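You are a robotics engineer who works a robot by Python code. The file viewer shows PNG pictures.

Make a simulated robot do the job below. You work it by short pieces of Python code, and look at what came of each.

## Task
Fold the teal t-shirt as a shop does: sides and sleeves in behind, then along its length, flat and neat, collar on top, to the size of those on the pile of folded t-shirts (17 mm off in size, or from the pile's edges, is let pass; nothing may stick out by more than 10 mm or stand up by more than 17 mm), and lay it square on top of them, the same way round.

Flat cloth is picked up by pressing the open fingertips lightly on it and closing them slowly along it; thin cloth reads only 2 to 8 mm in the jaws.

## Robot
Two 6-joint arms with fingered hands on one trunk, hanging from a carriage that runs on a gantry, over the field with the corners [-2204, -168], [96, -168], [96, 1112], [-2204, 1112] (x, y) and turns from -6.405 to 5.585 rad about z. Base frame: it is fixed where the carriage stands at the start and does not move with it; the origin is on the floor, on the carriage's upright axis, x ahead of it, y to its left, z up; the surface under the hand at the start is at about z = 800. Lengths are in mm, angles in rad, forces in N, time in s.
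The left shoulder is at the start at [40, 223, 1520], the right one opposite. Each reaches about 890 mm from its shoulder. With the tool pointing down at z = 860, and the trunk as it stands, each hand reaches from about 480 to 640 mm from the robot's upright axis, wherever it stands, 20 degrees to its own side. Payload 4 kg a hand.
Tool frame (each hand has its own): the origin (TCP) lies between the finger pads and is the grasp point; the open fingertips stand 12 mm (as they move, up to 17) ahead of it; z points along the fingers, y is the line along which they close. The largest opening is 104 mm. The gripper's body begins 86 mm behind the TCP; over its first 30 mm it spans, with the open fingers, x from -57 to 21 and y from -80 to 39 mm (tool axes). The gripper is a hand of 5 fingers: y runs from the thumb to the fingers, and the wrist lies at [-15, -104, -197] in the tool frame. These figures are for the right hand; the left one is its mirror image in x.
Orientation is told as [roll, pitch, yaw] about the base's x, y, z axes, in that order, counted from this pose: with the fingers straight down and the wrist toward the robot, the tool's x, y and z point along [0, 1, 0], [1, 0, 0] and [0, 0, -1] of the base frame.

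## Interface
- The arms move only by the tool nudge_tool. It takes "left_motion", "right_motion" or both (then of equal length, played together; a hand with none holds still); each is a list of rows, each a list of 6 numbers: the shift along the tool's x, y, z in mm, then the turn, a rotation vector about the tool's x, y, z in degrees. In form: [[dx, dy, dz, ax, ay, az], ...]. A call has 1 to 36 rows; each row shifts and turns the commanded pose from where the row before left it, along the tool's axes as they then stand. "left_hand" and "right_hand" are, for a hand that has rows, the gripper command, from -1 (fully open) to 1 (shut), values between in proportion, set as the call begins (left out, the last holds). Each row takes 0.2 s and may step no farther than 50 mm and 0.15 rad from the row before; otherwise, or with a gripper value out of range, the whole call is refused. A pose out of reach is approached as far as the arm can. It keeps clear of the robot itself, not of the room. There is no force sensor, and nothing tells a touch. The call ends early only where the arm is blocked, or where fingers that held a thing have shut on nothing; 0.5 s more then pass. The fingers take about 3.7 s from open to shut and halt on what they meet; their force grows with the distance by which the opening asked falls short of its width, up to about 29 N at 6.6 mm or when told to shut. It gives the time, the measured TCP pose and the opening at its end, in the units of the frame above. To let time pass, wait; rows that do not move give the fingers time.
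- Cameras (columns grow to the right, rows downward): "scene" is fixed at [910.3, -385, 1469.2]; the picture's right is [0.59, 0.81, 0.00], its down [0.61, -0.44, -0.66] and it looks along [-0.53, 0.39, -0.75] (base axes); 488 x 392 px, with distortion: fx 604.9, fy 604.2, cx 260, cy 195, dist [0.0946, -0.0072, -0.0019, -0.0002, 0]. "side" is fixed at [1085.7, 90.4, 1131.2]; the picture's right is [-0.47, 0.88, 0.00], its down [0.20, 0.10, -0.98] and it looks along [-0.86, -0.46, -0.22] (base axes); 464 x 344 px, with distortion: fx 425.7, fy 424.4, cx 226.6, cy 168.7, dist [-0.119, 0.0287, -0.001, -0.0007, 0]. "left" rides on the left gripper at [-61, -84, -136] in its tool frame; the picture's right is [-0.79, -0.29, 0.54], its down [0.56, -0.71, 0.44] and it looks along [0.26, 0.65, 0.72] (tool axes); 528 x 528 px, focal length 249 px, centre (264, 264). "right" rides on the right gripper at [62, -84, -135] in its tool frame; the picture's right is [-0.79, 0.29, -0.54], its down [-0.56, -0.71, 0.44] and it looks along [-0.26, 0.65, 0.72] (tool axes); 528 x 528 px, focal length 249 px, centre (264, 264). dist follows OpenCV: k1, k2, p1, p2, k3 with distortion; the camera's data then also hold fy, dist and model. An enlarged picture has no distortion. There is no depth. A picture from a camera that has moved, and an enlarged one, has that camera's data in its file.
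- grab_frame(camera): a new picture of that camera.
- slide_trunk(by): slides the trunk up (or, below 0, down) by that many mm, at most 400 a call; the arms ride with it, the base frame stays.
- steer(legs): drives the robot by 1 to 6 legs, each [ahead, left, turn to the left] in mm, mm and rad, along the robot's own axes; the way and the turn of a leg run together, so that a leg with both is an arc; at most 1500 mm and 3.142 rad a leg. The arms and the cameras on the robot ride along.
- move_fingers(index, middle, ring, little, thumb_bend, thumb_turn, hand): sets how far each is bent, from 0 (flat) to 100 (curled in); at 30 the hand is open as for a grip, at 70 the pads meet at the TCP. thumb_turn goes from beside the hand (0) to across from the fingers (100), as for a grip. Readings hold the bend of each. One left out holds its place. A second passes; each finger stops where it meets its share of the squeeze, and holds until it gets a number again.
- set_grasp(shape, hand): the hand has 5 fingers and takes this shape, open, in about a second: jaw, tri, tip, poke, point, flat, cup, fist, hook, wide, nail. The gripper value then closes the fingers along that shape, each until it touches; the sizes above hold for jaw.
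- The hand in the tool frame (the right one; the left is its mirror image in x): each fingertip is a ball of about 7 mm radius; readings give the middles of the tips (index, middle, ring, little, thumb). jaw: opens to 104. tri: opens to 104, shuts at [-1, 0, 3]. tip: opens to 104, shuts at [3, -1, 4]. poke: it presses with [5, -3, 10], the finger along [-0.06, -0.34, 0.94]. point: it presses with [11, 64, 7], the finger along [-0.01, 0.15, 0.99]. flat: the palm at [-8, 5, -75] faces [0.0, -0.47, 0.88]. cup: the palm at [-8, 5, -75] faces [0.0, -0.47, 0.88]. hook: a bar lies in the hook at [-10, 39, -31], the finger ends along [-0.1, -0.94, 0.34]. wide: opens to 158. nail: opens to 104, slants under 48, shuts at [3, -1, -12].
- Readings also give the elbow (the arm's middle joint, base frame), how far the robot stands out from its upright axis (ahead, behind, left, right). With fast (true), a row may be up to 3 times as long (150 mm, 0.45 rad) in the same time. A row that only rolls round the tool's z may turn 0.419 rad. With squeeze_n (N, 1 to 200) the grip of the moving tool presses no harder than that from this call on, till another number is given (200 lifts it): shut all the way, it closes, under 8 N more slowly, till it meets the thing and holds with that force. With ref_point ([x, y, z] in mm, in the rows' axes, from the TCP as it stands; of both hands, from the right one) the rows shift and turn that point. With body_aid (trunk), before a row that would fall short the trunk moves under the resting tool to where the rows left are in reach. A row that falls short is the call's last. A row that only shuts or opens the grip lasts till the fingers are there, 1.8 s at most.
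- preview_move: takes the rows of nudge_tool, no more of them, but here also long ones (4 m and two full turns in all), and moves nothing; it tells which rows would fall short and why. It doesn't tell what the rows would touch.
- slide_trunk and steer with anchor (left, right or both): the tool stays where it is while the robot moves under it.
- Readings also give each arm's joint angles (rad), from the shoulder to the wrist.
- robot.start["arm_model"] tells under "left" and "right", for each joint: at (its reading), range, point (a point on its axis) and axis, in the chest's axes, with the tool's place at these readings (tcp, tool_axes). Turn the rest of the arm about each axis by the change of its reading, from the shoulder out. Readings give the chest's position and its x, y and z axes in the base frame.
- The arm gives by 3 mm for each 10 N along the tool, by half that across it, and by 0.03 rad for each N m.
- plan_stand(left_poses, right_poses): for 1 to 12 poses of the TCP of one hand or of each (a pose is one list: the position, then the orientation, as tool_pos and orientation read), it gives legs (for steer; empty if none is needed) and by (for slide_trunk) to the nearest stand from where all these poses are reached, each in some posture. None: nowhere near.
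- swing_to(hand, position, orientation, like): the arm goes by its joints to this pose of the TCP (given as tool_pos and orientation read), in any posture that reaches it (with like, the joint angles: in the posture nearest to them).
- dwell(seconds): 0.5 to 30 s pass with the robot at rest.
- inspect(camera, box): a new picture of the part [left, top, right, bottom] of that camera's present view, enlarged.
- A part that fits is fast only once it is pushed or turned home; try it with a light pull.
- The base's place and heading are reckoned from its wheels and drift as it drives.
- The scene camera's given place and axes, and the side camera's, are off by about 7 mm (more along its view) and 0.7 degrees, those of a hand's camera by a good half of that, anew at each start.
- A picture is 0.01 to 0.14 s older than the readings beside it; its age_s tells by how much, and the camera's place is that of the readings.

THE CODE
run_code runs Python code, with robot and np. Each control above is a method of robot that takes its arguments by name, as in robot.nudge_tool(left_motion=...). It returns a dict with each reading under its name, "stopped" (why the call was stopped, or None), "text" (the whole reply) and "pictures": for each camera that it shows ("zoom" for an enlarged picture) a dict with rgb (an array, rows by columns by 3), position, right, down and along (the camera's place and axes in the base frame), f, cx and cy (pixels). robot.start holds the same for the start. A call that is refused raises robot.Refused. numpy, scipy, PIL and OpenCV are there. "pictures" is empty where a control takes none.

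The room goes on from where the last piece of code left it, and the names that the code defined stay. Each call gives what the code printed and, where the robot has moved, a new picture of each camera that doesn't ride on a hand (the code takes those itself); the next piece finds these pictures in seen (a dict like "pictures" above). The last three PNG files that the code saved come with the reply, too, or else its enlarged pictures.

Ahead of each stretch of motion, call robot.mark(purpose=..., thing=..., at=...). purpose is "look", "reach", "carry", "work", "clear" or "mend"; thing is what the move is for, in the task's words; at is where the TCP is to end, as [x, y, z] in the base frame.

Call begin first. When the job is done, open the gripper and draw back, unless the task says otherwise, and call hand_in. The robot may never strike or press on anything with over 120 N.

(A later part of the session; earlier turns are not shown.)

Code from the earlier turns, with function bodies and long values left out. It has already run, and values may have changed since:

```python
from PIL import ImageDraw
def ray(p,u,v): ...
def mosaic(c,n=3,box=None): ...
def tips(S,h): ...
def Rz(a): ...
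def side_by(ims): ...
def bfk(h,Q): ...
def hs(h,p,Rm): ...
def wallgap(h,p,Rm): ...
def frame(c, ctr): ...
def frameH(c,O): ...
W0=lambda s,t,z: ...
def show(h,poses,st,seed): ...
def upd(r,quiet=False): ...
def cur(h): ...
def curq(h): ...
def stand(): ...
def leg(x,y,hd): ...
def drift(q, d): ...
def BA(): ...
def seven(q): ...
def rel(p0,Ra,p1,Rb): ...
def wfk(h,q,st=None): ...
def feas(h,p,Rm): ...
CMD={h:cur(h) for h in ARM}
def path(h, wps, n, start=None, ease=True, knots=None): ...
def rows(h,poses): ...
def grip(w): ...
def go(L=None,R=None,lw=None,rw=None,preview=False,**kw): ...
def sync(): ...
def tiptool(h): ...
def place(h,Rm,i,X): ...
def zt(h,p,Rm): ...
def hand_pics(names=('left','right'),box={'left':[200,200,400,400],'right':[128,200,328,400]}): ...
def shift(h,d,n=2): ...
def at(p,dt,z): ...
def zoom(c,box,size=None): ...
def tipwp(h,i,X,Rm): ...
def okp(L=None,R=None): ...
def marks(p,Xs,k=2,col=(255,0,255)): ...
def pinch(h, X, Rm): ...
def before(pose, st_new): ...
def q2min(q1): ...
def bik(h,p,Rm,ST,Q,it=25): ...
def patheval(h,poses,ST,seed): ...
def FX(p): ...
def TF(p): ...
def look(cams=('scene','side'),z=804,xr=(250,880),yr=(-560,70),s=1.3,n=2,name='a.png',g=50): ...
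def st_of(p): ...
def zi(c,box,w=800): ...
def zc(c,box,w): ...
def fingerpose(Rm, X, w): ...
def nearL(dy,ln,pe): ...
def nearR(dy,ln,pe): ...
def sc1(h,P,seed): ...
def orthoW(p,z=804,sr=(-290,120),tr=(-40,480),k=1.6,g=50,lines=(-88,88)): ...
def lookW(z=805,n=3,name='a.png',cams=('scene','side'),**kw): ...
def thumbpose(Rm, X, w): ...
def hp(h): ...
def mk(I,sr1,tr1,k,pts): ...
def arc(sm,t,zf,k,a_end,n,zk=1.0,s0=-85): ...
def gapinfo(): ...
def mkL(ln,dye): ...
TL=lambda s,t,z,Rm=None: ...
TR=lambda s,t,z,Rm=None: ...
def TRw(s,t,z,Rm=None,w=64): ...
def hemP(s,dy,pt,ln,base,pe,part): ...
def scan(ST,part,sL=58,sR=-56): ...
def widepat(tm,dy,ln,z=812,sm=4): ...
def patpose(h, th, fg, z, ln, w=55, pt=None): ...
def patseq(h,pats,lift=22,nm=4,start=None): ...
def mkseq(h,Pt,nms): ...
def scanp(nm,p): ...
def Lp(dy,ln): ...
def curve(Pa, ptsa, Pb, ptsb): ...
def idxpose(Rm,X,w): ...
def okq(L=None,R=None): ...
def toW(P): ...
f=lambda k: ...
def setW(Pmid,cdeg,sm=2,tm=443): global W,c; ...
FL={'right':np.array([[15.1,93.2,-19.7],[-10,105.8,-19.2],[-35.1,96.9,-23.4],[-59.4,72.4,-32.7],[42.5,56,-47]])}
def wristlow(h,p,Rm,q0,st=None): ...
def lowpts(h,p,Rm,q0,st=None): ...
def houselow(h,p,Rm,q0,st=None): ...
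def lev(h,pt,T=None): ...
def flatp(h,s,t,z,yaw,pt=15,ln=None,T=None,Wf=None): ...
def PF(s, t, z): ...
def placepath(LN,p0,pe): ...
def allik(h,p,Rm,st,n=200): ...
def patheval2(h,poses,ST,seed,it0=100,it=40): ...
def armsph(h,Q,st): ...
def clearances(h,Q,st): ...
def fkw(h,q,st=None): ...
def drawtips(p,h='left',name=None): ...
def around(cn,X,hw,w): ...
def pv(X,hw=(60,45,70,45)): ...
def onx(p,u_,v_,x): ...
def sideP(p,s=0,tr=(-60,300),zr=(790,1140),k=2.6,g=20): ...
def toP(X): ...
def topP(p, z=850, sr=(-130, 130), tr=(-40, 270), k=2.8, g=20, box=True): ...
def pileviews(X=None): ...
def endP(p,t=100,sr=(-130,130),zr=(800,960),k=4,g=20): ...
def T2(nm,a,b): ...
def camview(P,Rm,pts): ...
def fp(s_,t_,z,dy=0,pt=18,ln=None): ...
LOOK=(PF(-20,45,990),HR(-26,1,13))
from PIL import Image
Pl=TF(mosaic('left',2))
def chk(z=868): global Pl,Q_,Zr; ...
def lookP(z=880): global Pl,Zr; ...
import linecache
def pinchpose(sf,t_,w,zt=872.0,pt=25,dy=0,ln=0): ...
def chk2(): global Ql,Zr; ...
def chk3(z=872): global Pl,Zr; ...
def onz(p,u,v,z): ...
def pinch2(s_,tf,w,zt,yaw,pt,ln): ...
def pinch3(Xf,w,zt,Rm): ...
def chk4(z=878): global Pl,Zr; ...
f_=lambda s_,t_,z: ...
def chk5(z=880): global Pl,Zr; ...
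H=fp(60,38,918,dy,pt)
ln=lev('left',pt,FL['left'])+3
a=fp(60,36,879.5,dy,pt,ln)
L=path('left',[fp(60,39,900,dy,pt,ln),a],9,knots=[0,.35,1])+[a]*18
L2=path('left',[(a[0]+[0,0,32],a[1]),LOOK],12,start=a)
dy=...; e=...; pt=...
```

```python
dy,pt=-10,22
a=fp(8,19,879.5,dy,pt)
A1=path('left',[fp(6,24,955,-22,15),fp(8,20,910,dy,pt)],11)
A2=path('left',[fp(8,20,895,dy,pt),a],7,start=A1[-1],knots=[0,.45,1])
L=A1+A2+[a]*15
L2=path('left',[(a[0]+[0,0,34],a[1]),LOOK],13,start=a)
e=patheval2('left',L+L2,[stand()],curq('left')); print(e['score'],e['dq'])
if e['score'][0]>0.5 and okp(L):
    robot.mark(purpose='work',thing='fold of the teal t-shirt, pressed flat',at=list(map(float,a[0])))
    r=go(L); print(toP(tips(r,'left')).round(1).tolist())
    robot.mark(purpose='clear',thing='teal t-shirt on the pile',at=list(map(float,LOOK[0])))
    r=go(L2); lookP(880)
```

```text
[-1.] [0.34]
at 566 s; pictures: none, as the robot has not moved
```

```python
print(e['ok'],e['marg'],e['sv']); 
for i,q in enumerate(e['Q'][:,0]): 
    if i<20 or i>31: print(i,q.round(2))
```

```text
[False] [0.648] [1.156]
0 [ 0.5   0.95  1.22  0.47 -1.23  0.23]
1 [ 0.32  1.03  1.36  0.55 -1.17  0.41]
2 [ 0.09  1.15  1.48  0.61 -1.06  0.65]
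3 [-0.2   1.32  1.57  0.61 -0.87  0.99]
4 [-0.42  1.43  1.61  0.53 -0.72  1.32]
5 [-0.41  1.35  1.6   0.4  -0.73  1.42]
6 [-0.5   1.36  1.59  0.24 -0.65  1.66]
7 [-0.33  1.16  1.57  0.15 -0.78  1.51]
8 [-0.21  1.01  1.52  0.03 -0.85  1.43]
9 [-0.12  0.9   1.46 -0.08 -0.88  1.4 ]
10 [-0.05  0.83  1.4  -0.17 -0.88  1.39]
11 [-0.05  0.82  1.39 -0.18 -0.88  1.39]
12 [-0.04  0.81  1.38 -0.19 -0.86  1.39]
13 [-0.04  0.79  1.36 -0.2  -0.85  1.4 ]
14 [-0.03  0.78  1.34 -0.21 -0.84  1.4 ]
15 [-0.03  0.77  1.33 -0.23 -0.82  1.4 ]
16 [-0.03  0.77  1.31 -0.23 -0.81  1.4 ]
17 [-0.02  0.76  1.31 -0.24 -0.81  1.41]
18 [-0.02  0.76  1.31 -0.24 -0.81  1.41]
19 [-0.02  0.76  1.31 -0.24 -0.81  1.41]
32 [-0.02  0.76  1.31 -0.24 -0.81  1.41]
33 [-0.04  0.79  1.35 -0.21 -0.84  1.4 ]
34 [-0.06  0.82  1.4  -0.17 -0.88  1.4 ]
35 [-0.07  0.87  1.45 -0.09 -0.91  1.35]
36 [-0.07  0.92  1.49  0.01 -0.94  1.27]
37 [-0.06  0.98  1.51  0.11 -0.97  1.18]
38 [-0.03  1.02  1.52  0.21 -1.    1.07]
39 [ 0.03  1.04  1.51  0.31 -1.03  0.93]
40 [ 0.11  1.04  1.48  0.38 -1.08  0.78]
41 [ 0.22  1.02  1.42  0.43 -1.13  0.62]
42 [ 0.34  0.98  1.35  0.44 -1.18  0.46]
43 [ 0.45  0.95  1.27  0.44 -1.21  0.32]
44 [ 0.56  0.91  1.18  0.42 -1.24  0.19]
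45 [ 0.65  0.88  1.09  0.4  -1.25  0.1 ]
at 566 s; pictures: none, as the robot has not moved
```

```python
up_=(a[0]+[0,0,32],a[1])
A1=path('left',[up_],12)
A2=path('left',[(a[0]+[0,0,15],a[1]),a],7,start=A1[-1],knots=[0,.45,1])
L=A1+A2+[a]*15
e=patheval2('left',L+L2,[stand()],curq('left')); print(e['score'],e['dq'], min(toP(p+FL['left']@R_.T)[:,2].min() for p,R_ in A1))
if e['score'][0]>0.5 and okp(L):
    robot.mark(purpose='work',thing='fold of the teal t-shirt, pressed flat',at=list(map(float,a[0])))
    r=go(L); print(toP(tips(r,'left')).round(1).tolist())
    robot.mark(purpose='clear',thing='teal t-shirt on the pile',at=list(map(float,LOOK[0])))
    r=go(L2); lookP(880)
```

```text
[1.713] [0.163] 911.5000000000001
t 573.1 stopped None base [97.7, -167.0, -1.011] chest [96.4, -164.0, 1250.0] hd -57.70
  left [940.7, -180.2, 823.9] [ -3.5 -22.1   2.1] w 0.0 q [-0.03  0.77  1.31 -0.24 -0.8   1.41]
  right [166.4, -318.0, 964.8] [ 15.8 -47.8 -11.8] w 96.0 q [-1.02 -0.04  2.38 -1.56  1.05  1.56]
   left meas-cmd [0.1 1.3 0.8] [ 0.  -0.1 -0.2] tips [[1020.3, -190.4, 884.5], [1031.5, -166.0, 880.9], [1022.5, -140.7, 880.5], [977.0, -216.4, 890.9]]
[[-8.3, 39.5, 884.5], [7.8, 18.1, 880.9], [4.4, -8.6, 880.5], [-16.9, -37.6, 882.4], [-56.1, 55.7, 890.9]]
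t 576.2 stopped None base [97.7, -167.0, -1.011] chest [96.4, -164.0, 1250.0] hd -57.70
  left [1010.8, -196.3, 991.2] [ 13.   -0.9 -25.9] w 0.0 q [ 0.65  0.89  1.09  0.4  -1.25  0.1 ]
  right [166.4, -318.0, 964.8] [ 15.8 -47.8 -11.9] w 96.0 q [-1.02 -0.04  2.38 -1.56  1.05  1.56]
   left meas-cmd [0.8 1.9 1.2] [0.  0.1 0.1] tips [[1088.3, -256.2, 1014.3], [1108.1, -237.8, 1013.7], [1111.5, -213.0, 1023.4], [1040.3, -266.0, 1028.3]]
[-142.258   59.85  1113.595]
at 576 s; pictures: scene, side, n1.png, n2.png
```

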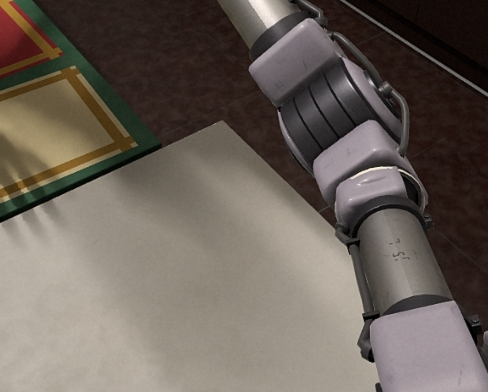

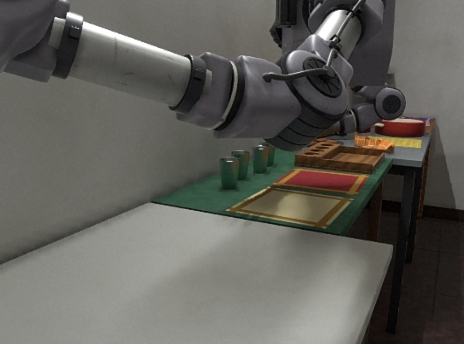

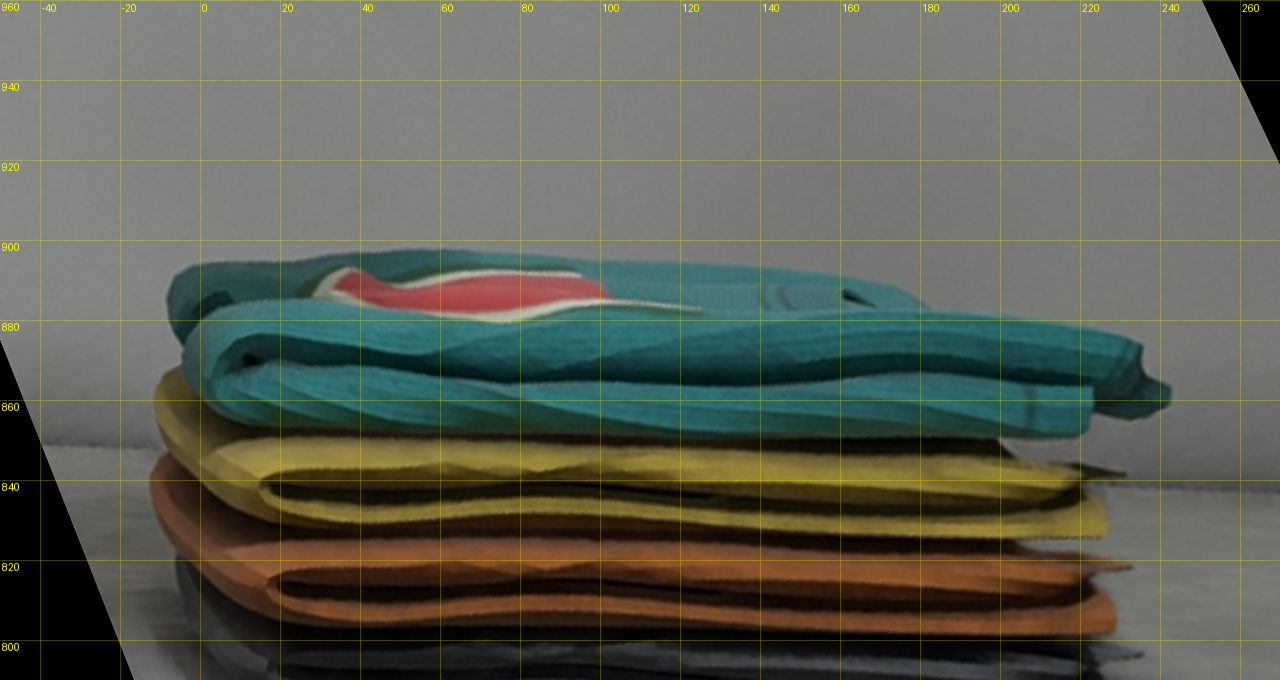

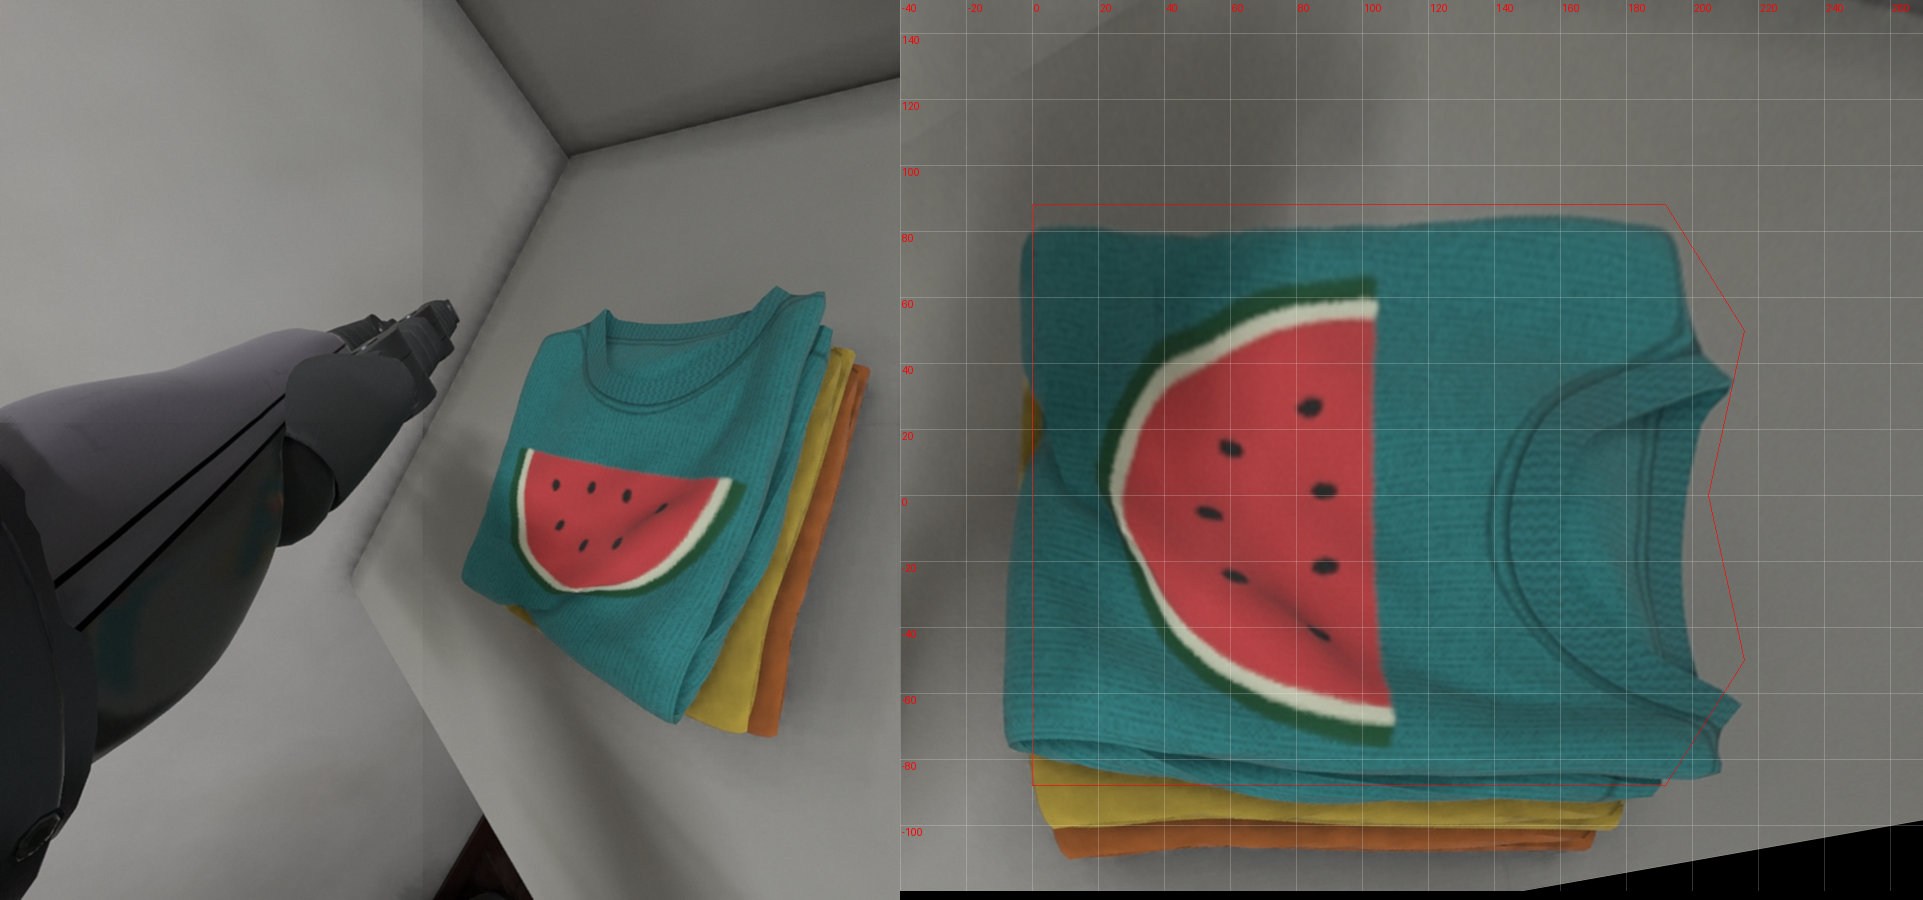

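```python
rng=np.random.default_rng(1); out=[]
q0=curq('left'); st=stand()
import time; t0=time.time()
cands=[]
for i in range(60000):
    q=np.array(q0)+rng.uniform(-1,1,6)*[0.7,0.6,0.8,1.5,1.0,2.0]
    if q[2]<0.45 or abs(q[4])<0.4: continue
    P,Rm=fkw('left',q)
    cam=P+Rm@[-61,-84,-136]; c_=toP(cam)
    if c_[0]<20 or c_[2]>1150 or c_[2]<960: continue
    T=P+np.vstack([FL['left'],[0,0,0]])@Rm.T
    if T[:,2].min()<960 or T[:,1].min()<-480: continue
    ok=True
    for X in (PF(85,10,870),PF(85,200,870)):
        v=Rm.T@(X-cam); al=v@[0.26,0.65,0.72]
        if al<=0: ok=False; break
        u=264+249*(v@[-0.79,-0.29,0.54])/al; w=264+249*(v@[0.56,-0.71,0.44])/al
        if not(285<u<510 and 30<w<500): ok=False
    if ok: cands.append((np.abs(q-q0).sum(),c_.round(0).tolist(),q.round(2).tolist(),toP(P).round(0).tolist()))
    if time.time()-t0>40: break
print(i,len(cands))
for x in sorted(cands,key=lambda x:x[0]-x[1][0]/25)[:12]: print(x)
```

```text
59999 0
at 576 s; pictures: none, as the robot has not moved
```

```python
cands=[]; t0=time.time(); best=-999
for i in range(120000):
    q=np.array(q0)+rng.uniform(-1,1,6)*[0.8,0.7,0.7,1.8,1.0,2.6]
    if q[2]<0.4 or abs(q[4])<0.35: continue
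    P,Rm=fkw('left',q)
    cam=P+Rm@[-61,-84,-136]; c_=toP(cam)
    if c_[0]<-70 or c_[2]>1350 or c_[2]<940: continue
    T=P+np.vstack([FL['left'],[0,0,0]])@Rm.T
    if T[:,2].min()<950 or T[:,1].min()<-480: continue
    ok=True
    for X in (PF(85,30,870),PF(85,190,870)):
        v=Rm.T@(X-cam); al=v@[0.26,0.65,0.72]
        if al<=0: ok=False; break
        u=264+249*(v@[-0.79,-0.29,0.54])/al; w=264+249*(v@[0.56,-0.71,0.44])/al
        if not(5<u<523 and 5<w<523) or (u<280 and w>170+0*u and w<528-u*0.9): ok=False
    if ok: cands.append((round(np.degrees(np.arctan2(85-c_[0],c_[2]-870)),1),round(np.abs(q-q0).sum(),1),c_.round(0).tolist(),q.round(2).tolist(),toP(P).round(0).tolist()))
    if time.time()-t0>50: break
print(i,len(cands))
for x in sorted(cands)[:15]: print(x)
```

```text
119999 1617
(np.float64(1.2), np.float64(5.2), [76.0, -280.0, 1305.0], [1.16, 1.3, 0.58, 1.25, -0.78, 2.5], [164.0, -133.0, 1300.0])
(np.float64(1.4), np.float64(4.9), [76.0, -195.0, 1233.0], [1.09, 1.26, 0.55, 1.54, -1.22, 2.46], [84.0, -25.0, 1215.0])
(np.float64(1.5), np.float64(4.0), [75.0, -287.0, 1235.0], [0.74, 1.29, 0.5, 0.79, -0.88, 2.28], [156.0, -220.0, 1100.0])
(np.float64(1.5), np.float64(5.0), [74.0, -236.0, 1296.0], [1.05, 1.29, 0.69, 1.3, -0.88, 2.66], [143.0, -80.0, 1286.0])
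(np.float64(1.7), np.float64(4.0), [73.0, -327.0, 1278.0], [0.9, 1.38, 0.5, 0.89, -1.14, 2.2], [132.0, -240.0, 1144.0])
(np.float64(1.9), np.float64(4.0), [74.0, -217.0, 1188.0], [1.01, 1.18, 0.46, 0.84, -1.33, 2.3], [83.0, -113.0, 1053.0])
(np.float64(1.9), np.float64(5.0), [69.0, -261.0, 1337.0], [1.25, 1.3, 0.66, 1.23, -1.04, 2.61], [130.0, -101.0, 1329.0])
(np.float64(2.0), np.float64(4.7), [72.0, -292.0, 1258.0], [0.3, 1.51, 0.61, 1.61, -0.98, 1.89], [112.0, -197.0, 1121.0])
(np.float64(2.1), np.float64(3.4), [72.0, -188.0, 1244.0], [1.04, 1.12, 0.52, 0.41, -1.25, 2.25], [113.0, -138.0, 1085.0])
(np.float64(2.1), np.float64(4.3), [69.0, -122.0, 1326.0], [1.35, 1.1, 0.59, 1.14, -1.14, 2.18], [84.0, 44.0, 1285.0])
(np.float64(2.1), np.float64(4.8), [71.0, -159.0, 1254.0], [1.14, 1.17, 0.65, 1.26, -1.13, 2.68], [100.0, 7.0, 1224.0])
(np.float64(2.1), np.float64(4.9), [73.0, -194.0, 1211.0], [0.95, 1.28, 0.42, 2.1, -1.07, 1.71], [74.0, -24.0, 1227.0])
(np.float64(2.2), np.float64(4.1), [70.0, -289.0, 1269.0], [0.59, 1.44, 0.69, 1.18, -1.26, 2.39], [103.0, -197.0, 1129.0])
(np.float64(2.3), np.float64(3.3), [68.0, -208.0, 1309.0], [1.14, 1.22, 0.49, 0.54, -1.0, 1.64], [143.0, -157.0, 1164.0])
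(np.float64(2.4), np.float64(4.4), [68.0, -279.0, 1262.0], [0.32, 1.49, 0.75, 1.19, -1.19, 2.42], [105.0, -220.0, 1106.0])
at 576 s; pictures: none, as the robot has not moved
```

```python
print('room corner',(lambda d:Pl['position']+d*(800-Pl['position'][2])/d[2])(ray(Pl,569*1056/900,157*1056/900)).round(), (lambda d:Pl['position']+d*(800-Pl['position'][2])/d[2])(ray(Pl,354*1056/900,580*1056/900)).round())
SC=np.array([1085.7,90.4,1131.2]); SC2=np.array([910.3,-385,1469.2])
def handpts(P,Rm): return P+np.vstack([FL['left'],[0,0,0],[-61,-84,-136],[15,-104,-197],[8,-40,-110]])@Rm.T
good=[]
for ang,dq,c_,q,P_ in cands:
    if ang>11: continue
    mn=999; zl=9999
    for u in np.linspace(0,1,7):
        H=handpts(*fkw('left',np.array(q0)*(1-u)+np.array(q)*u)); mn=min(mn,np.linalg.norm(H-SC,axis=1).min(),np.linalg.norm(H-SC2,axis=1).min()); zl=min(zl,H[:,2].min())
    if mn>150 and zl>975: good.append((round(dq+ang/6,2),float(ang),float(dq),c_,q,P_,round(mn),round(H[:,0].max())))
for x in sorted(good)[:10]: print(x)
```

```text
room corner [1333. -570.  800.] [1327.   16.  800.]
(np.float64(4.32), 10.3, 2.6, [13.0, -68.0, 1269.0], [0.74, 1.2, 0.88, 1.02, -1.14, 1.34], [53.0, -5.0, 1116.0], 157, 1152)
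(np.float64(4.65), 2.1, 4.3, [69.0, -122.0, 1326.0], [1.35, 1.1, 0.59, 1.14, -1.14, 2.18], [84.0, 44.0, 1285.0], 225, 1139)
(np.float64(4.73), 5.6, 3.8, [47.0, -101.0, 1255.0], [1.07, 1.12, 0.71, 0.85, -1.68, 2.0], [8.0, -20.0, 1109.0], 152, 1052)
(np.float64(4.9), 7.2, 3.7, [26.0, -56.0, 1331.0], [1.02, 1.15, 0.89, 1.41, -1.26, 1.89], [0.0, 94.0, 1253.0], 260, 1096)
(np.float64(4.98), 7.7, 3.7, [28.0, -54.0, 1291.0], [1.26, 1.04, 0.68, 0.72, -1.81, 1.79], [-24.0, 14.0, 1143.0], 196, 1046)
(np.float64(4.98), 7.7, 3.7, [37.0, -68.0, 1228.0], [1.1, 1.05, 0.67, 0.72, -1.8, 1.92], [-21.0, -13.0, 1077.0], 180, 1041)
(np.float64(5.17), 6.4, 4.1, [41.0, -63.0, 1264.0], [1.42, 0.94, 0.42, 0.25, -1.75, 2.01], [-3.0, -18.0, 1105.0], 155, 1047)
(np.float64(5.18), 8.9, 3.7, [18.0, -7.0, 1300.0], [1.23, 0.86, 0.7, 0.12, -1.63, 2.11], [29.0, 20.0, 1132.0], 170, 1066)
(np.float64(5.2), 7.2, 4.0, [33.0, -58.0, 1276.0], [0.81, 1.17, 0.97, 1.48, -1.04, 2.22], [22.0, 102.0, 1218.0], 232, 1099)
(np.float64(5.28), 8.3, 3.9, [18.0, -91.0, 1332.0], [1.23, 1.17, 0.72, 1.1, -1.8, 1.53], [-40.0, 1.0, 1200.0], 205, 1046)
at 576 s; pictures: none, as the robot has not moved
```

```python
qa=np.array(curq('left')); qb=np.array([0.78,1.19,0.84,1.0,-1.16,1.42])
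uu=np.arange(1,17)/16; uu=0.55*uu+0.45*(3*uu**2-2*uu**3)
L=[fkw('left',qa*(1-u)+qb*u) for u in uu]
print(np.linalg.norm(handpts(*L[-1])-SC,axis=1).min(), toP(L[-1][0]), np.linalg.norm(L[0][0]-CMD['left'][0]))
if okp(L):
    robot.mark(purpose='clear',thing='teal t-shirt on the pile',at=list(map(float,L[-1][0])))
    r=go(L,lw=104)
    Pt=TF(mosaic('left',3)); print(toP(Pt['position']))
    side_by([Image.fromarray(Pt['rgb']).resize((900,900),Image.BICUBIC),topP(Pt,875,sr=(-130,140),k=3.3)]).save('n1.png')
```

```text
157.44172127764102 [  58.589   -9.89  1114.488] 5.75988937964183
t 579.8 stopped None base [97.7, -167.0, -1.011] chest [96.5, -164.0, 1250.0] hd -57.70
  left [1075.4, -125.4, 1115.8] [-54.7  29.8  33.6] w 0.0 q [ 0.77  1.2   0.85  1.   -1.16  1.43]
  right [166.5, -317.9, 964.8] [ 15.8 -47.8 -11.8] w 96.0 q [-1.02 -0.04  2.38 -1.56  1.05  1.56]
   left meas-cmd [0.3 2.5 1.3] [ 0.1 -0.2  0.1] tips [[1149.2, -61.6, 1091.2], [1141.6, -56.0, 1065.8], [1118.5, -49.6, 1053.7], [1133.7, -69.1, 1139.1]]
[  20.77   -83.198 1270.36 ]
at 580 s; pictures: scene, side, n1.png
```

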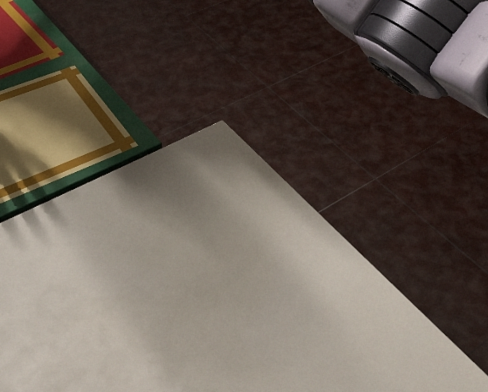

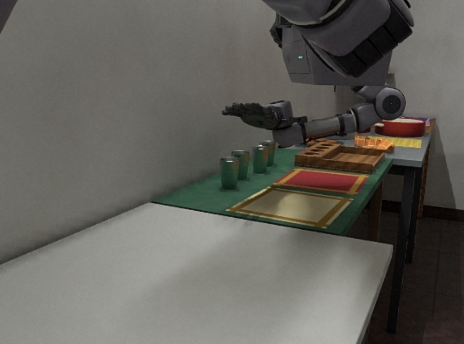

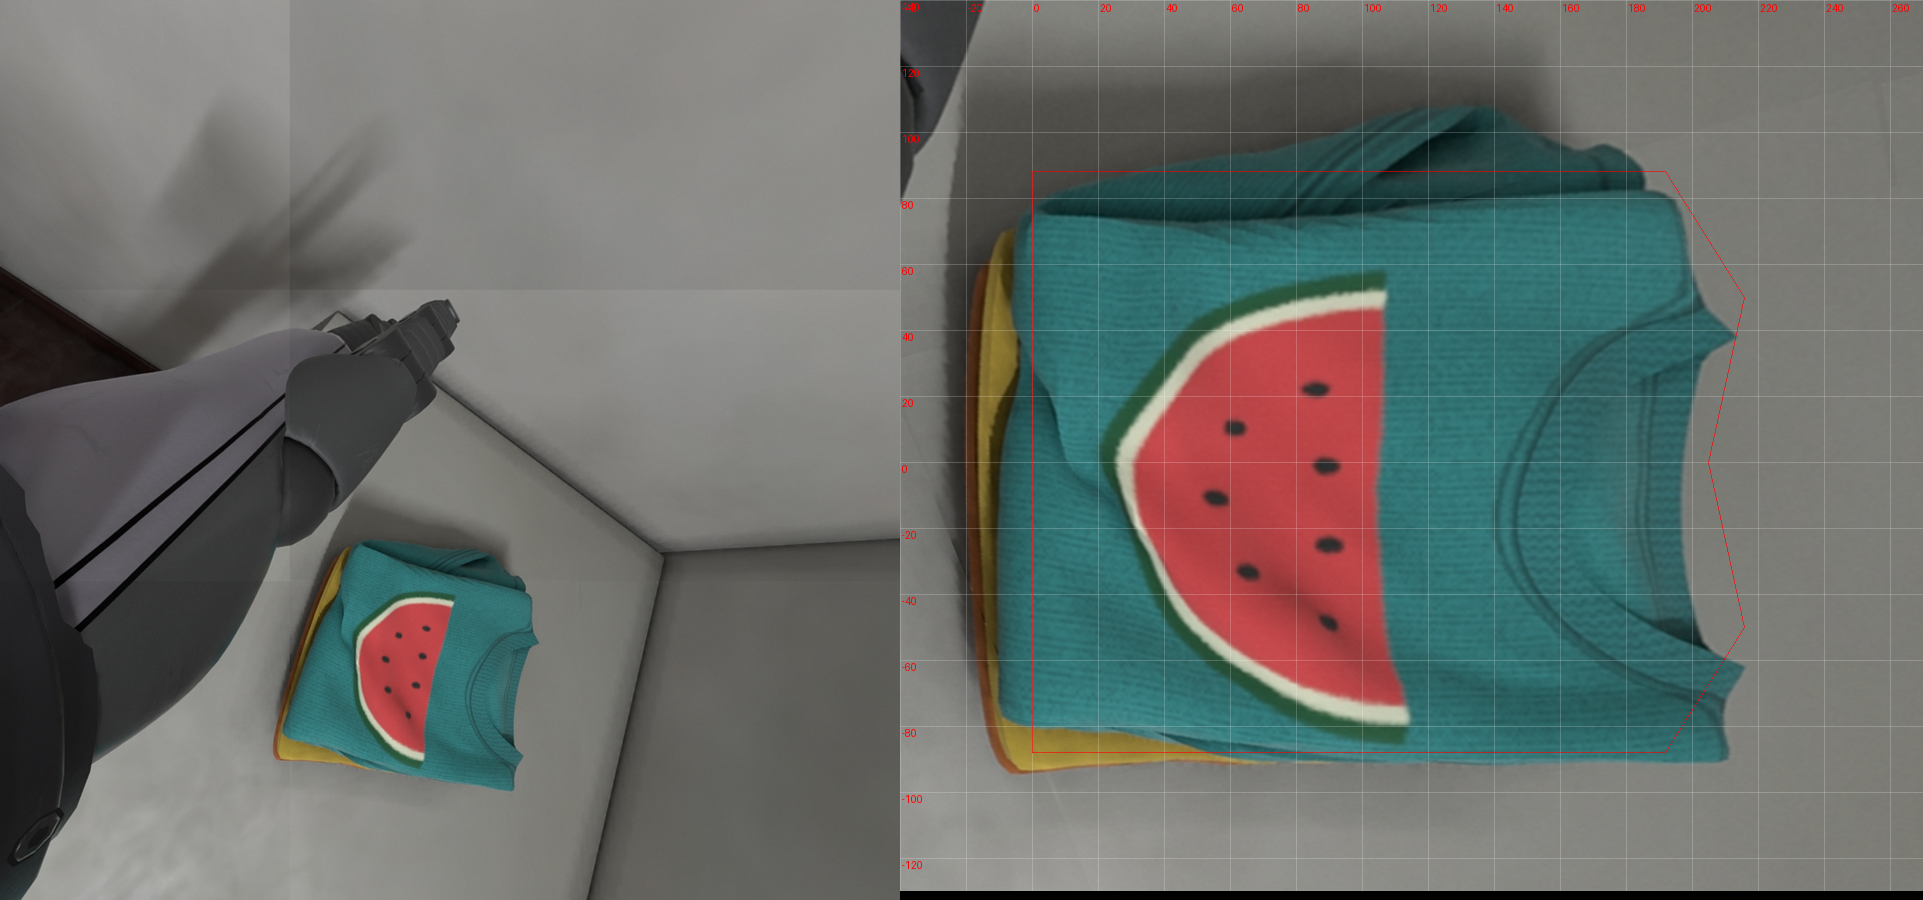

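```python
ZT=zc('left',[190,290,330,400],1400); Image.fromarray(ZT['rgb']).save('n1.png')
ZT2=zc('left',[235,300,323,366],1400)
im=ZT2['rgb'].astype(float); im=np.clip((im/255)**0.65*255*1.15,0,255).astype(np.uint8); Image.fromarray(im).save('n2.png')
```

```text
at 580 s; pictures: n1.png, n2.png
```

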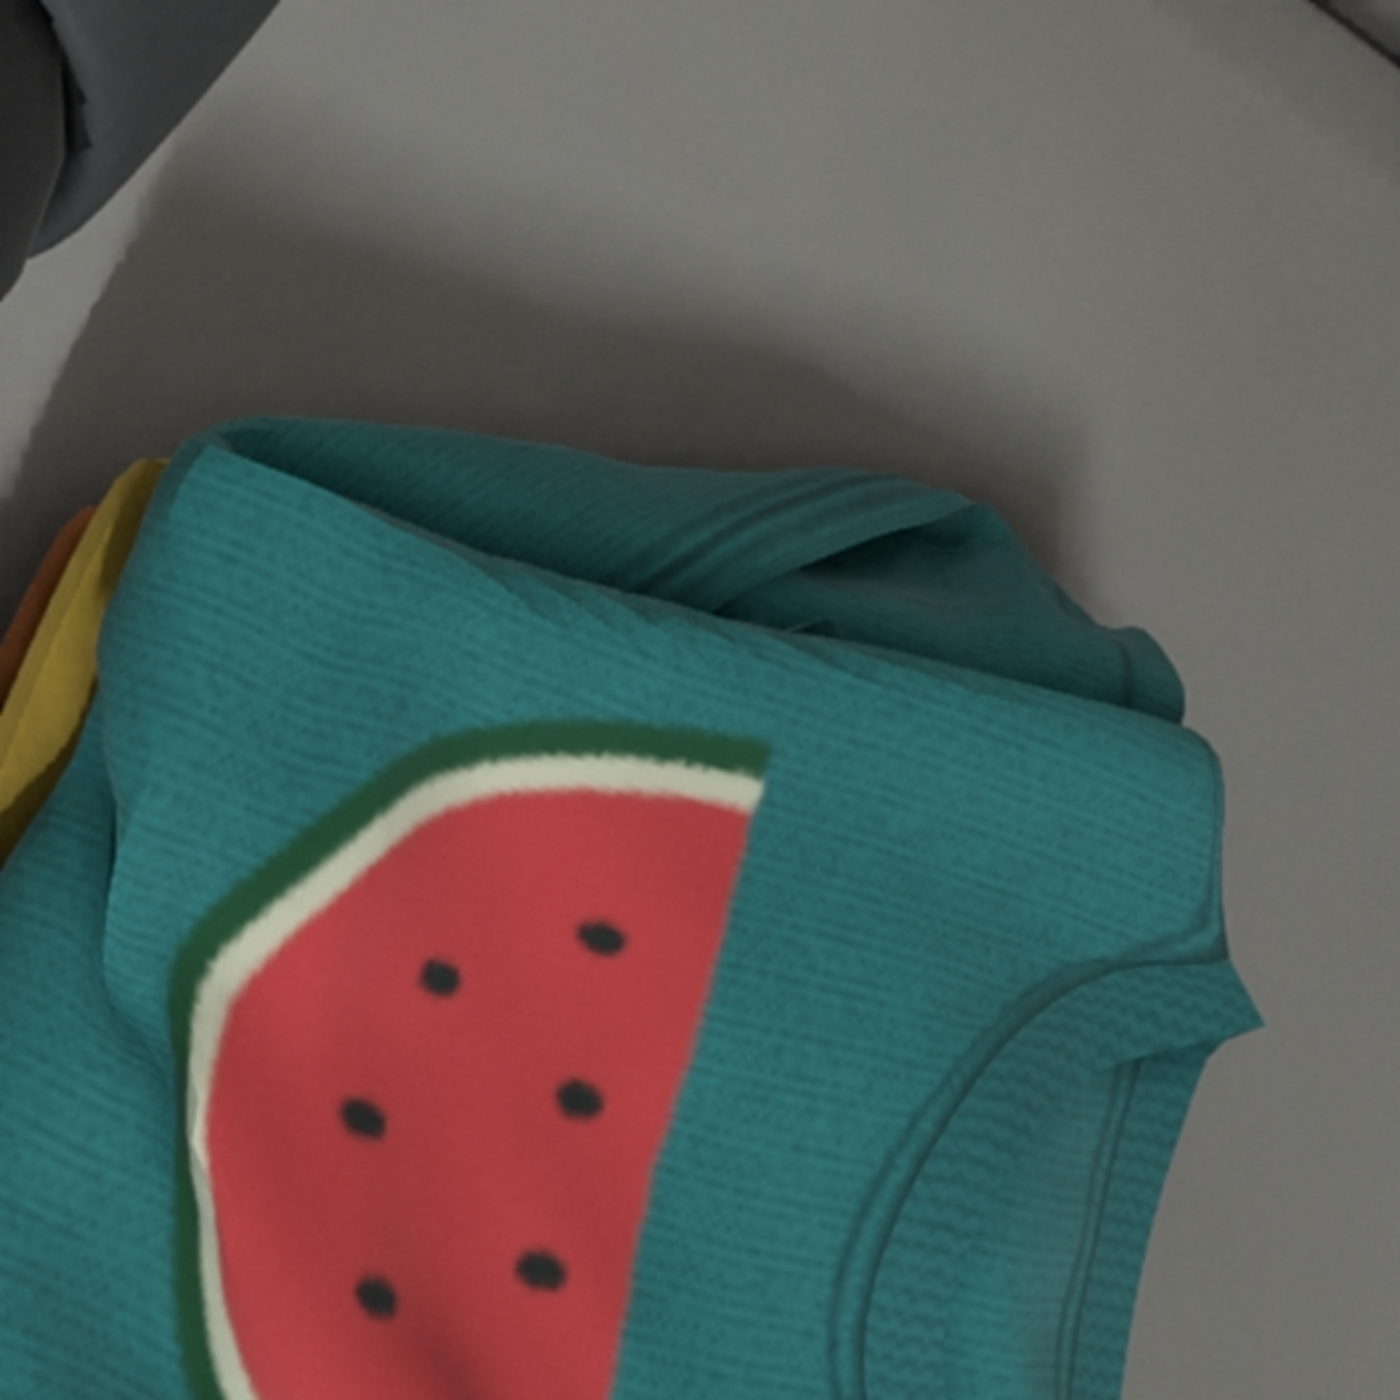

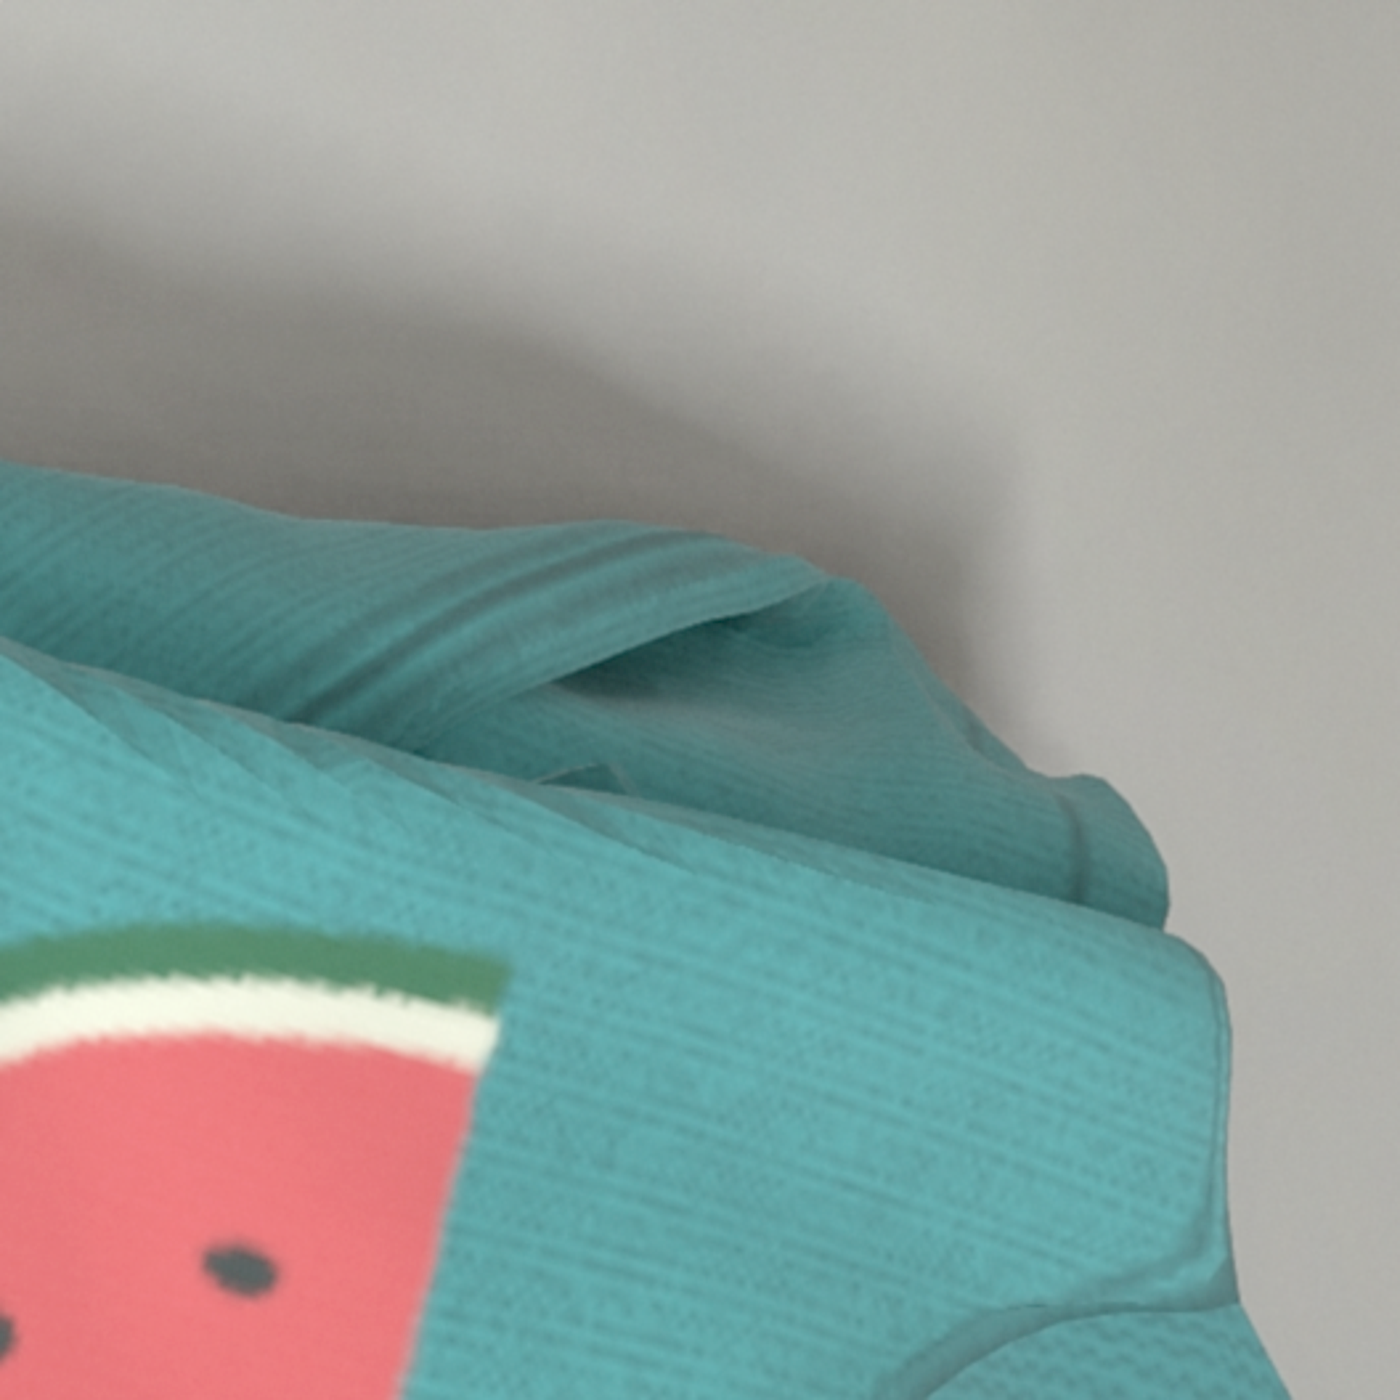

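```python
import glob
print(glob.glob('*.png'))
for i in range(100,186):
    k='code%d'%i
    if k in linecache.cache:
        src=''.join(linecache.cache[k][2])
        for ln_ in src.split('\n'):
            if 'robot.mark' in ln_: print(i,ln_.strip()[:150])
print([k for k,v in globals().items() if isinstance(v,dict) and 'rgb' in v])
```

```text
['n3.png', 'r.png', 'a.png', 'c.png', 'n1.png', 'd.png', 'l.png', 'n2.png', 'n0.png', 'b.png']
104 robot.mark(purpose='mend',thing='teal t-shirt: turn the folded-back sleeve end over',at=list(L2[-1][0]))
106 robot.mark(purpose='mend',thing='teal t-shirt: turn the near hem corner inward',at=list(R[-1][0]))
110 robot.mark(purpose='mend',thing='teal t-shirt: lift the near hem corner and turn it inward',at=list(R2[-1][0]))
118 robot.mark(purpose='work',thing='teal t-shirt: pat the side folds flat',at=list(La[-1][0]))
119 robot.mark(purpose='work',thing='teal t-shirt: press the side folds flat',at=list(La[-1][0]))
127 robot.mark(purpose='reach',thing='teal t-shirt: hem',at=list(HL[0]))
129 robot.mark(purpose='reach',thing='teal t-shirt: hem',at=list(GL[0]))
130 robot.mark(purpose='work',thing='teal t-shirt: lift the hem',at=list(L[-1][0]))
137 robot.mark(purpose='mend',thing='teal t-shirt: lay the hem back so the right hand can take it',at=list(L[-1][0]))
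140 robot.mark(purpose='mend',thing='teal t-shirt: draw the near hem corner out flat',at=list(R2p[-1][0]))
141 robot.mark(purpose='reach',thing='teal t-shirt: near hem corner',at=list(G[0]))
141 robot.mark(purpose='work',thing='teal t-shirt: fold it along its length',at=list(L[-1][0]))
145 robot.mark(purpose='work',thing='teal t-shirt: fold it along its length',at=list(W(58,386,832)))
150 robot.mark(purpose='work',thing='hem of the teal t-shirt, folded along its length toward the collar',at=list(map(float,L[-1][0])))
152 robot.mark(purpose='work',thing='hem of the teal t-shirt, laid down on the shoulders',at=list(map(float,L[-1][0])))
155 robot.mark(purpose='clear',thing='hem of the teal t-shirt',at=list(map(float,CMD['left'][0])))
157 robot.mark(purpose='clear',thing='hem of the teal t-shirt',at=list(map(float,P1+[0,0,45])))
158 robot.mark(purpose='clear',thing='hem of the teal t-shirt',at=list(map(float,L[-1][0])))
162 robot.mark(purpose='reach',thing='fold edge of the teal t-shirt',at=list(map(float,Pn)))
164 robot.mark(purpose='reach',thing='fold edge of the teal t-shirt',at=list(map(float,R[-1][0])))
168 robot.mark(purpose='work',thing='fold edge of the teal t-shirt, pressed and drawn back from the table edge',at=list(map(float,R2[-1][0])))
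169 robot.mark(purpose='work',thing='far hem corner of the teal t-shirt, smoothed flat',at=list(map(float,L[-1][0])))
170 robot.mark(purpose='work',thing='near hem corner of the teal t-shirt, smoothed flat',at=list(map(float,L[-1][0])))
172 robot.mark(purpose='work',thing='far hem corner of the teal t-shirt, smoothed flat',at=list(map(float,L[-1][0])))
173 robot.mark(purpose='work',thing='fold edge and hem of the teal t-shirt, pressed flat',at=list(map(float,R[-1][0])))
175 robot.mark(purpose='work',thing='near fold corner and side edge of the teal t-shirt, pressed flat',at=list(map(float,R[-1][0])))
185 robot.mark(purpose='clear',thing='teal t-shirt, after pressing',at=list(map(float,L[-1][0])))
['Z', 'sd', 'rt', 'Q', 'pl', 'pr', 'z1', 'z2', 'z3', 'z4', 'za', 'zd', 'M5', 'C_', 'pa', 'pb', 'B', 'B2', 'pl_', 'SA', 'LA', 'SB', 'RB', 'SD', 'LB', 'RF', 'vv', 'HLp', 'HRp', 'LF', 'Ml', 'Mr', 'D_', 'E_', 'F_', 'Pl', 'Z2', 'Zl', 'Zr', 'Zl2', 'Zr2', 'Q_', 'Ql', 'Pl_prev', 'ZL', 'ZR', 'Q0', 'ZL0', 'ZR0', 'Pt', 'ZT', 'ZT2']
at 580 s; pictures: none, as the robot has not moved
```

```python
names=['M5','C_','pa','pb','B','B2','SA','LA','SB','RB','SD','LB','RF','HLp','HRp','LF','Ml','Mr','D_','E_','F_','Z2','Zl','Zl2']
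Wd=Image.new('RGB',(6*320,4*320))
for i,n in enumerate(names):
    im=Image.fromarray(globals()[n]['rgb']); im.thumbnail((320,320)); Wd.paste(im,((i%6)*320,(i//6)*320)); ImageDraw.Draw(Wd).text(((i%6)*320+4,(i//6)*320+4),n,fill='red')
Wd.save('n1.png')
```

```text
W=lambda s,t,z: O+v*s+u*t+[0,0,z]

at 580 s; pictures: n1.png
```

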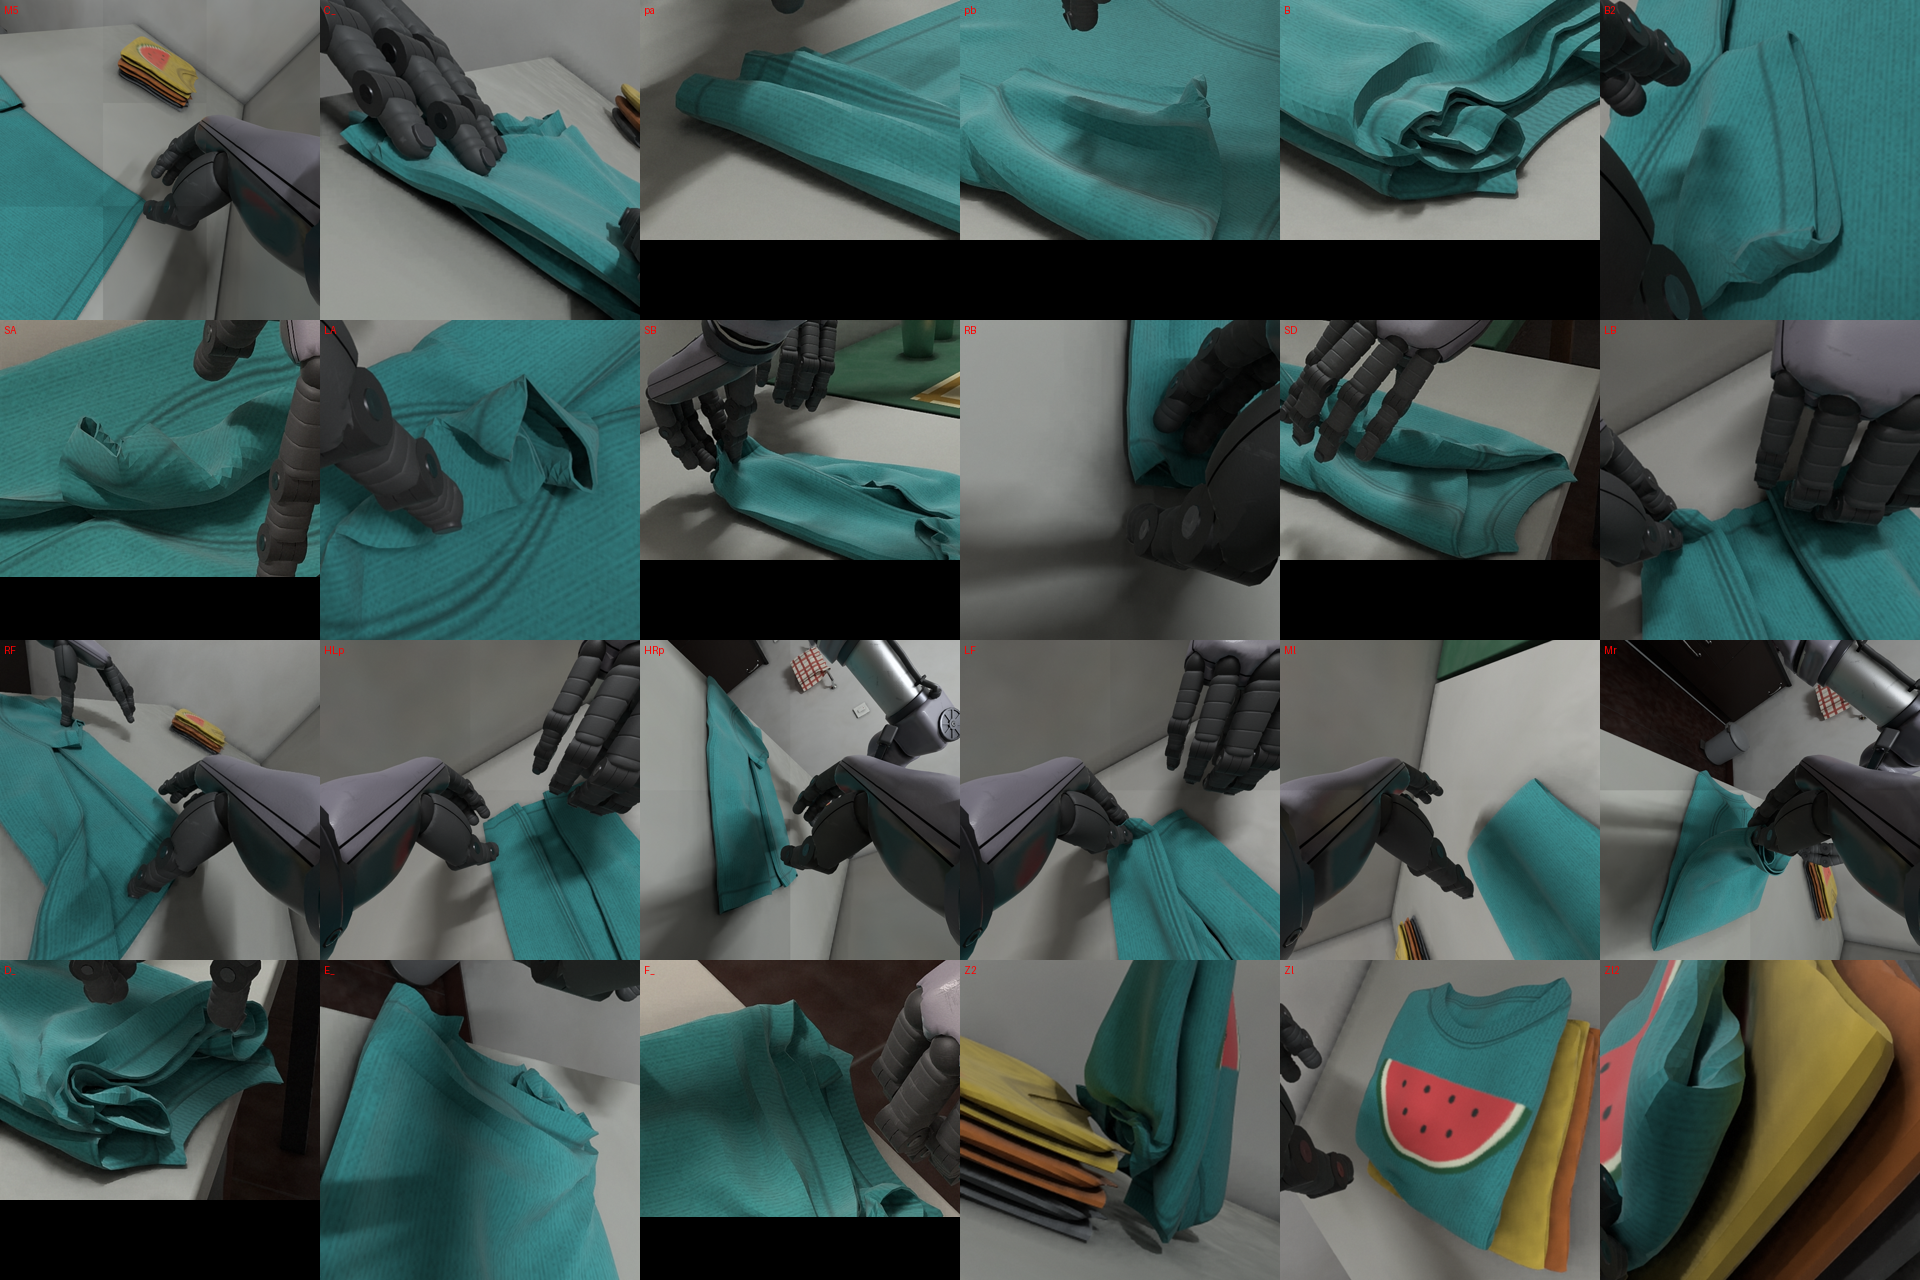

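```python
st=stand(); q0=np.array(curq('left')); N=400000
Q=q0+rng.uniform(-1,1,(N,6))*[1.0,0.7,0.7,1.9,1.0,1.6]
Q=Q[(Q[:,2]>0.3)&(np.abs(Q[:,4])>0.35)&(Q[:,4]>-1.9)&(np.abs(Q[:,5])<2.9)&(np.abs(Q[:,3])<2.75)]
pp,RR,_,_=bfk('left',Q); Rs_=Rz(st[2]); P=pp@Rs_.T+[st[0],st[1],st[3]]; Rw=Rs_@RR
cam=P+Rw@np.array([-61,-84,-136.]); c_=toP(cam)
ok=(c_[:,0]>95)&(c_[:,2]>880)&(c_[:,2]<1200)
for X in (PF(90,30,840),PF(90,200,840),PF(90,200,800)):
    v=np.einsum('nji,nj->ni',Rw,X-cam); al=v@[0.26,0.65,0.72]; u_=264+249*(v@[-0.79,-0.29,0.54])/al; w_=264+249*(v@[0.56,-0.71,0.44])/al
    ok&=(al>0)&(u_>5)&(u_<523)&(w_>5)&(w_<523)&~((u_<280)&(w_>165)&(w_<560-u_*0.9))
idx=np.where(ok)[0]; print(len(idx))
ang=np.degrees(np.arcsin((c_[idx,0]-90)/np.linalg.norm(cam[idx]-PF(90,150,840),axis=1))) if len(idx) else []
for i in idx[np.argsort(-np.array(ang))[:12]]:
    H=handpts(P[i],Rw[i]); print(c_[i].round(0),Q[i].round(2),toP(P[i]).round(0),'zmin',H[:,2].min().round(),'SC',np.linalg.norm(H-SC,axis=1).min().round(),'xmax',H[:,0].max().round())
print(np.sort(ang)[::-1][:12].round(1))
```

```text
0
[]
at 580 s; pictures: none, as the robot has not moved
```

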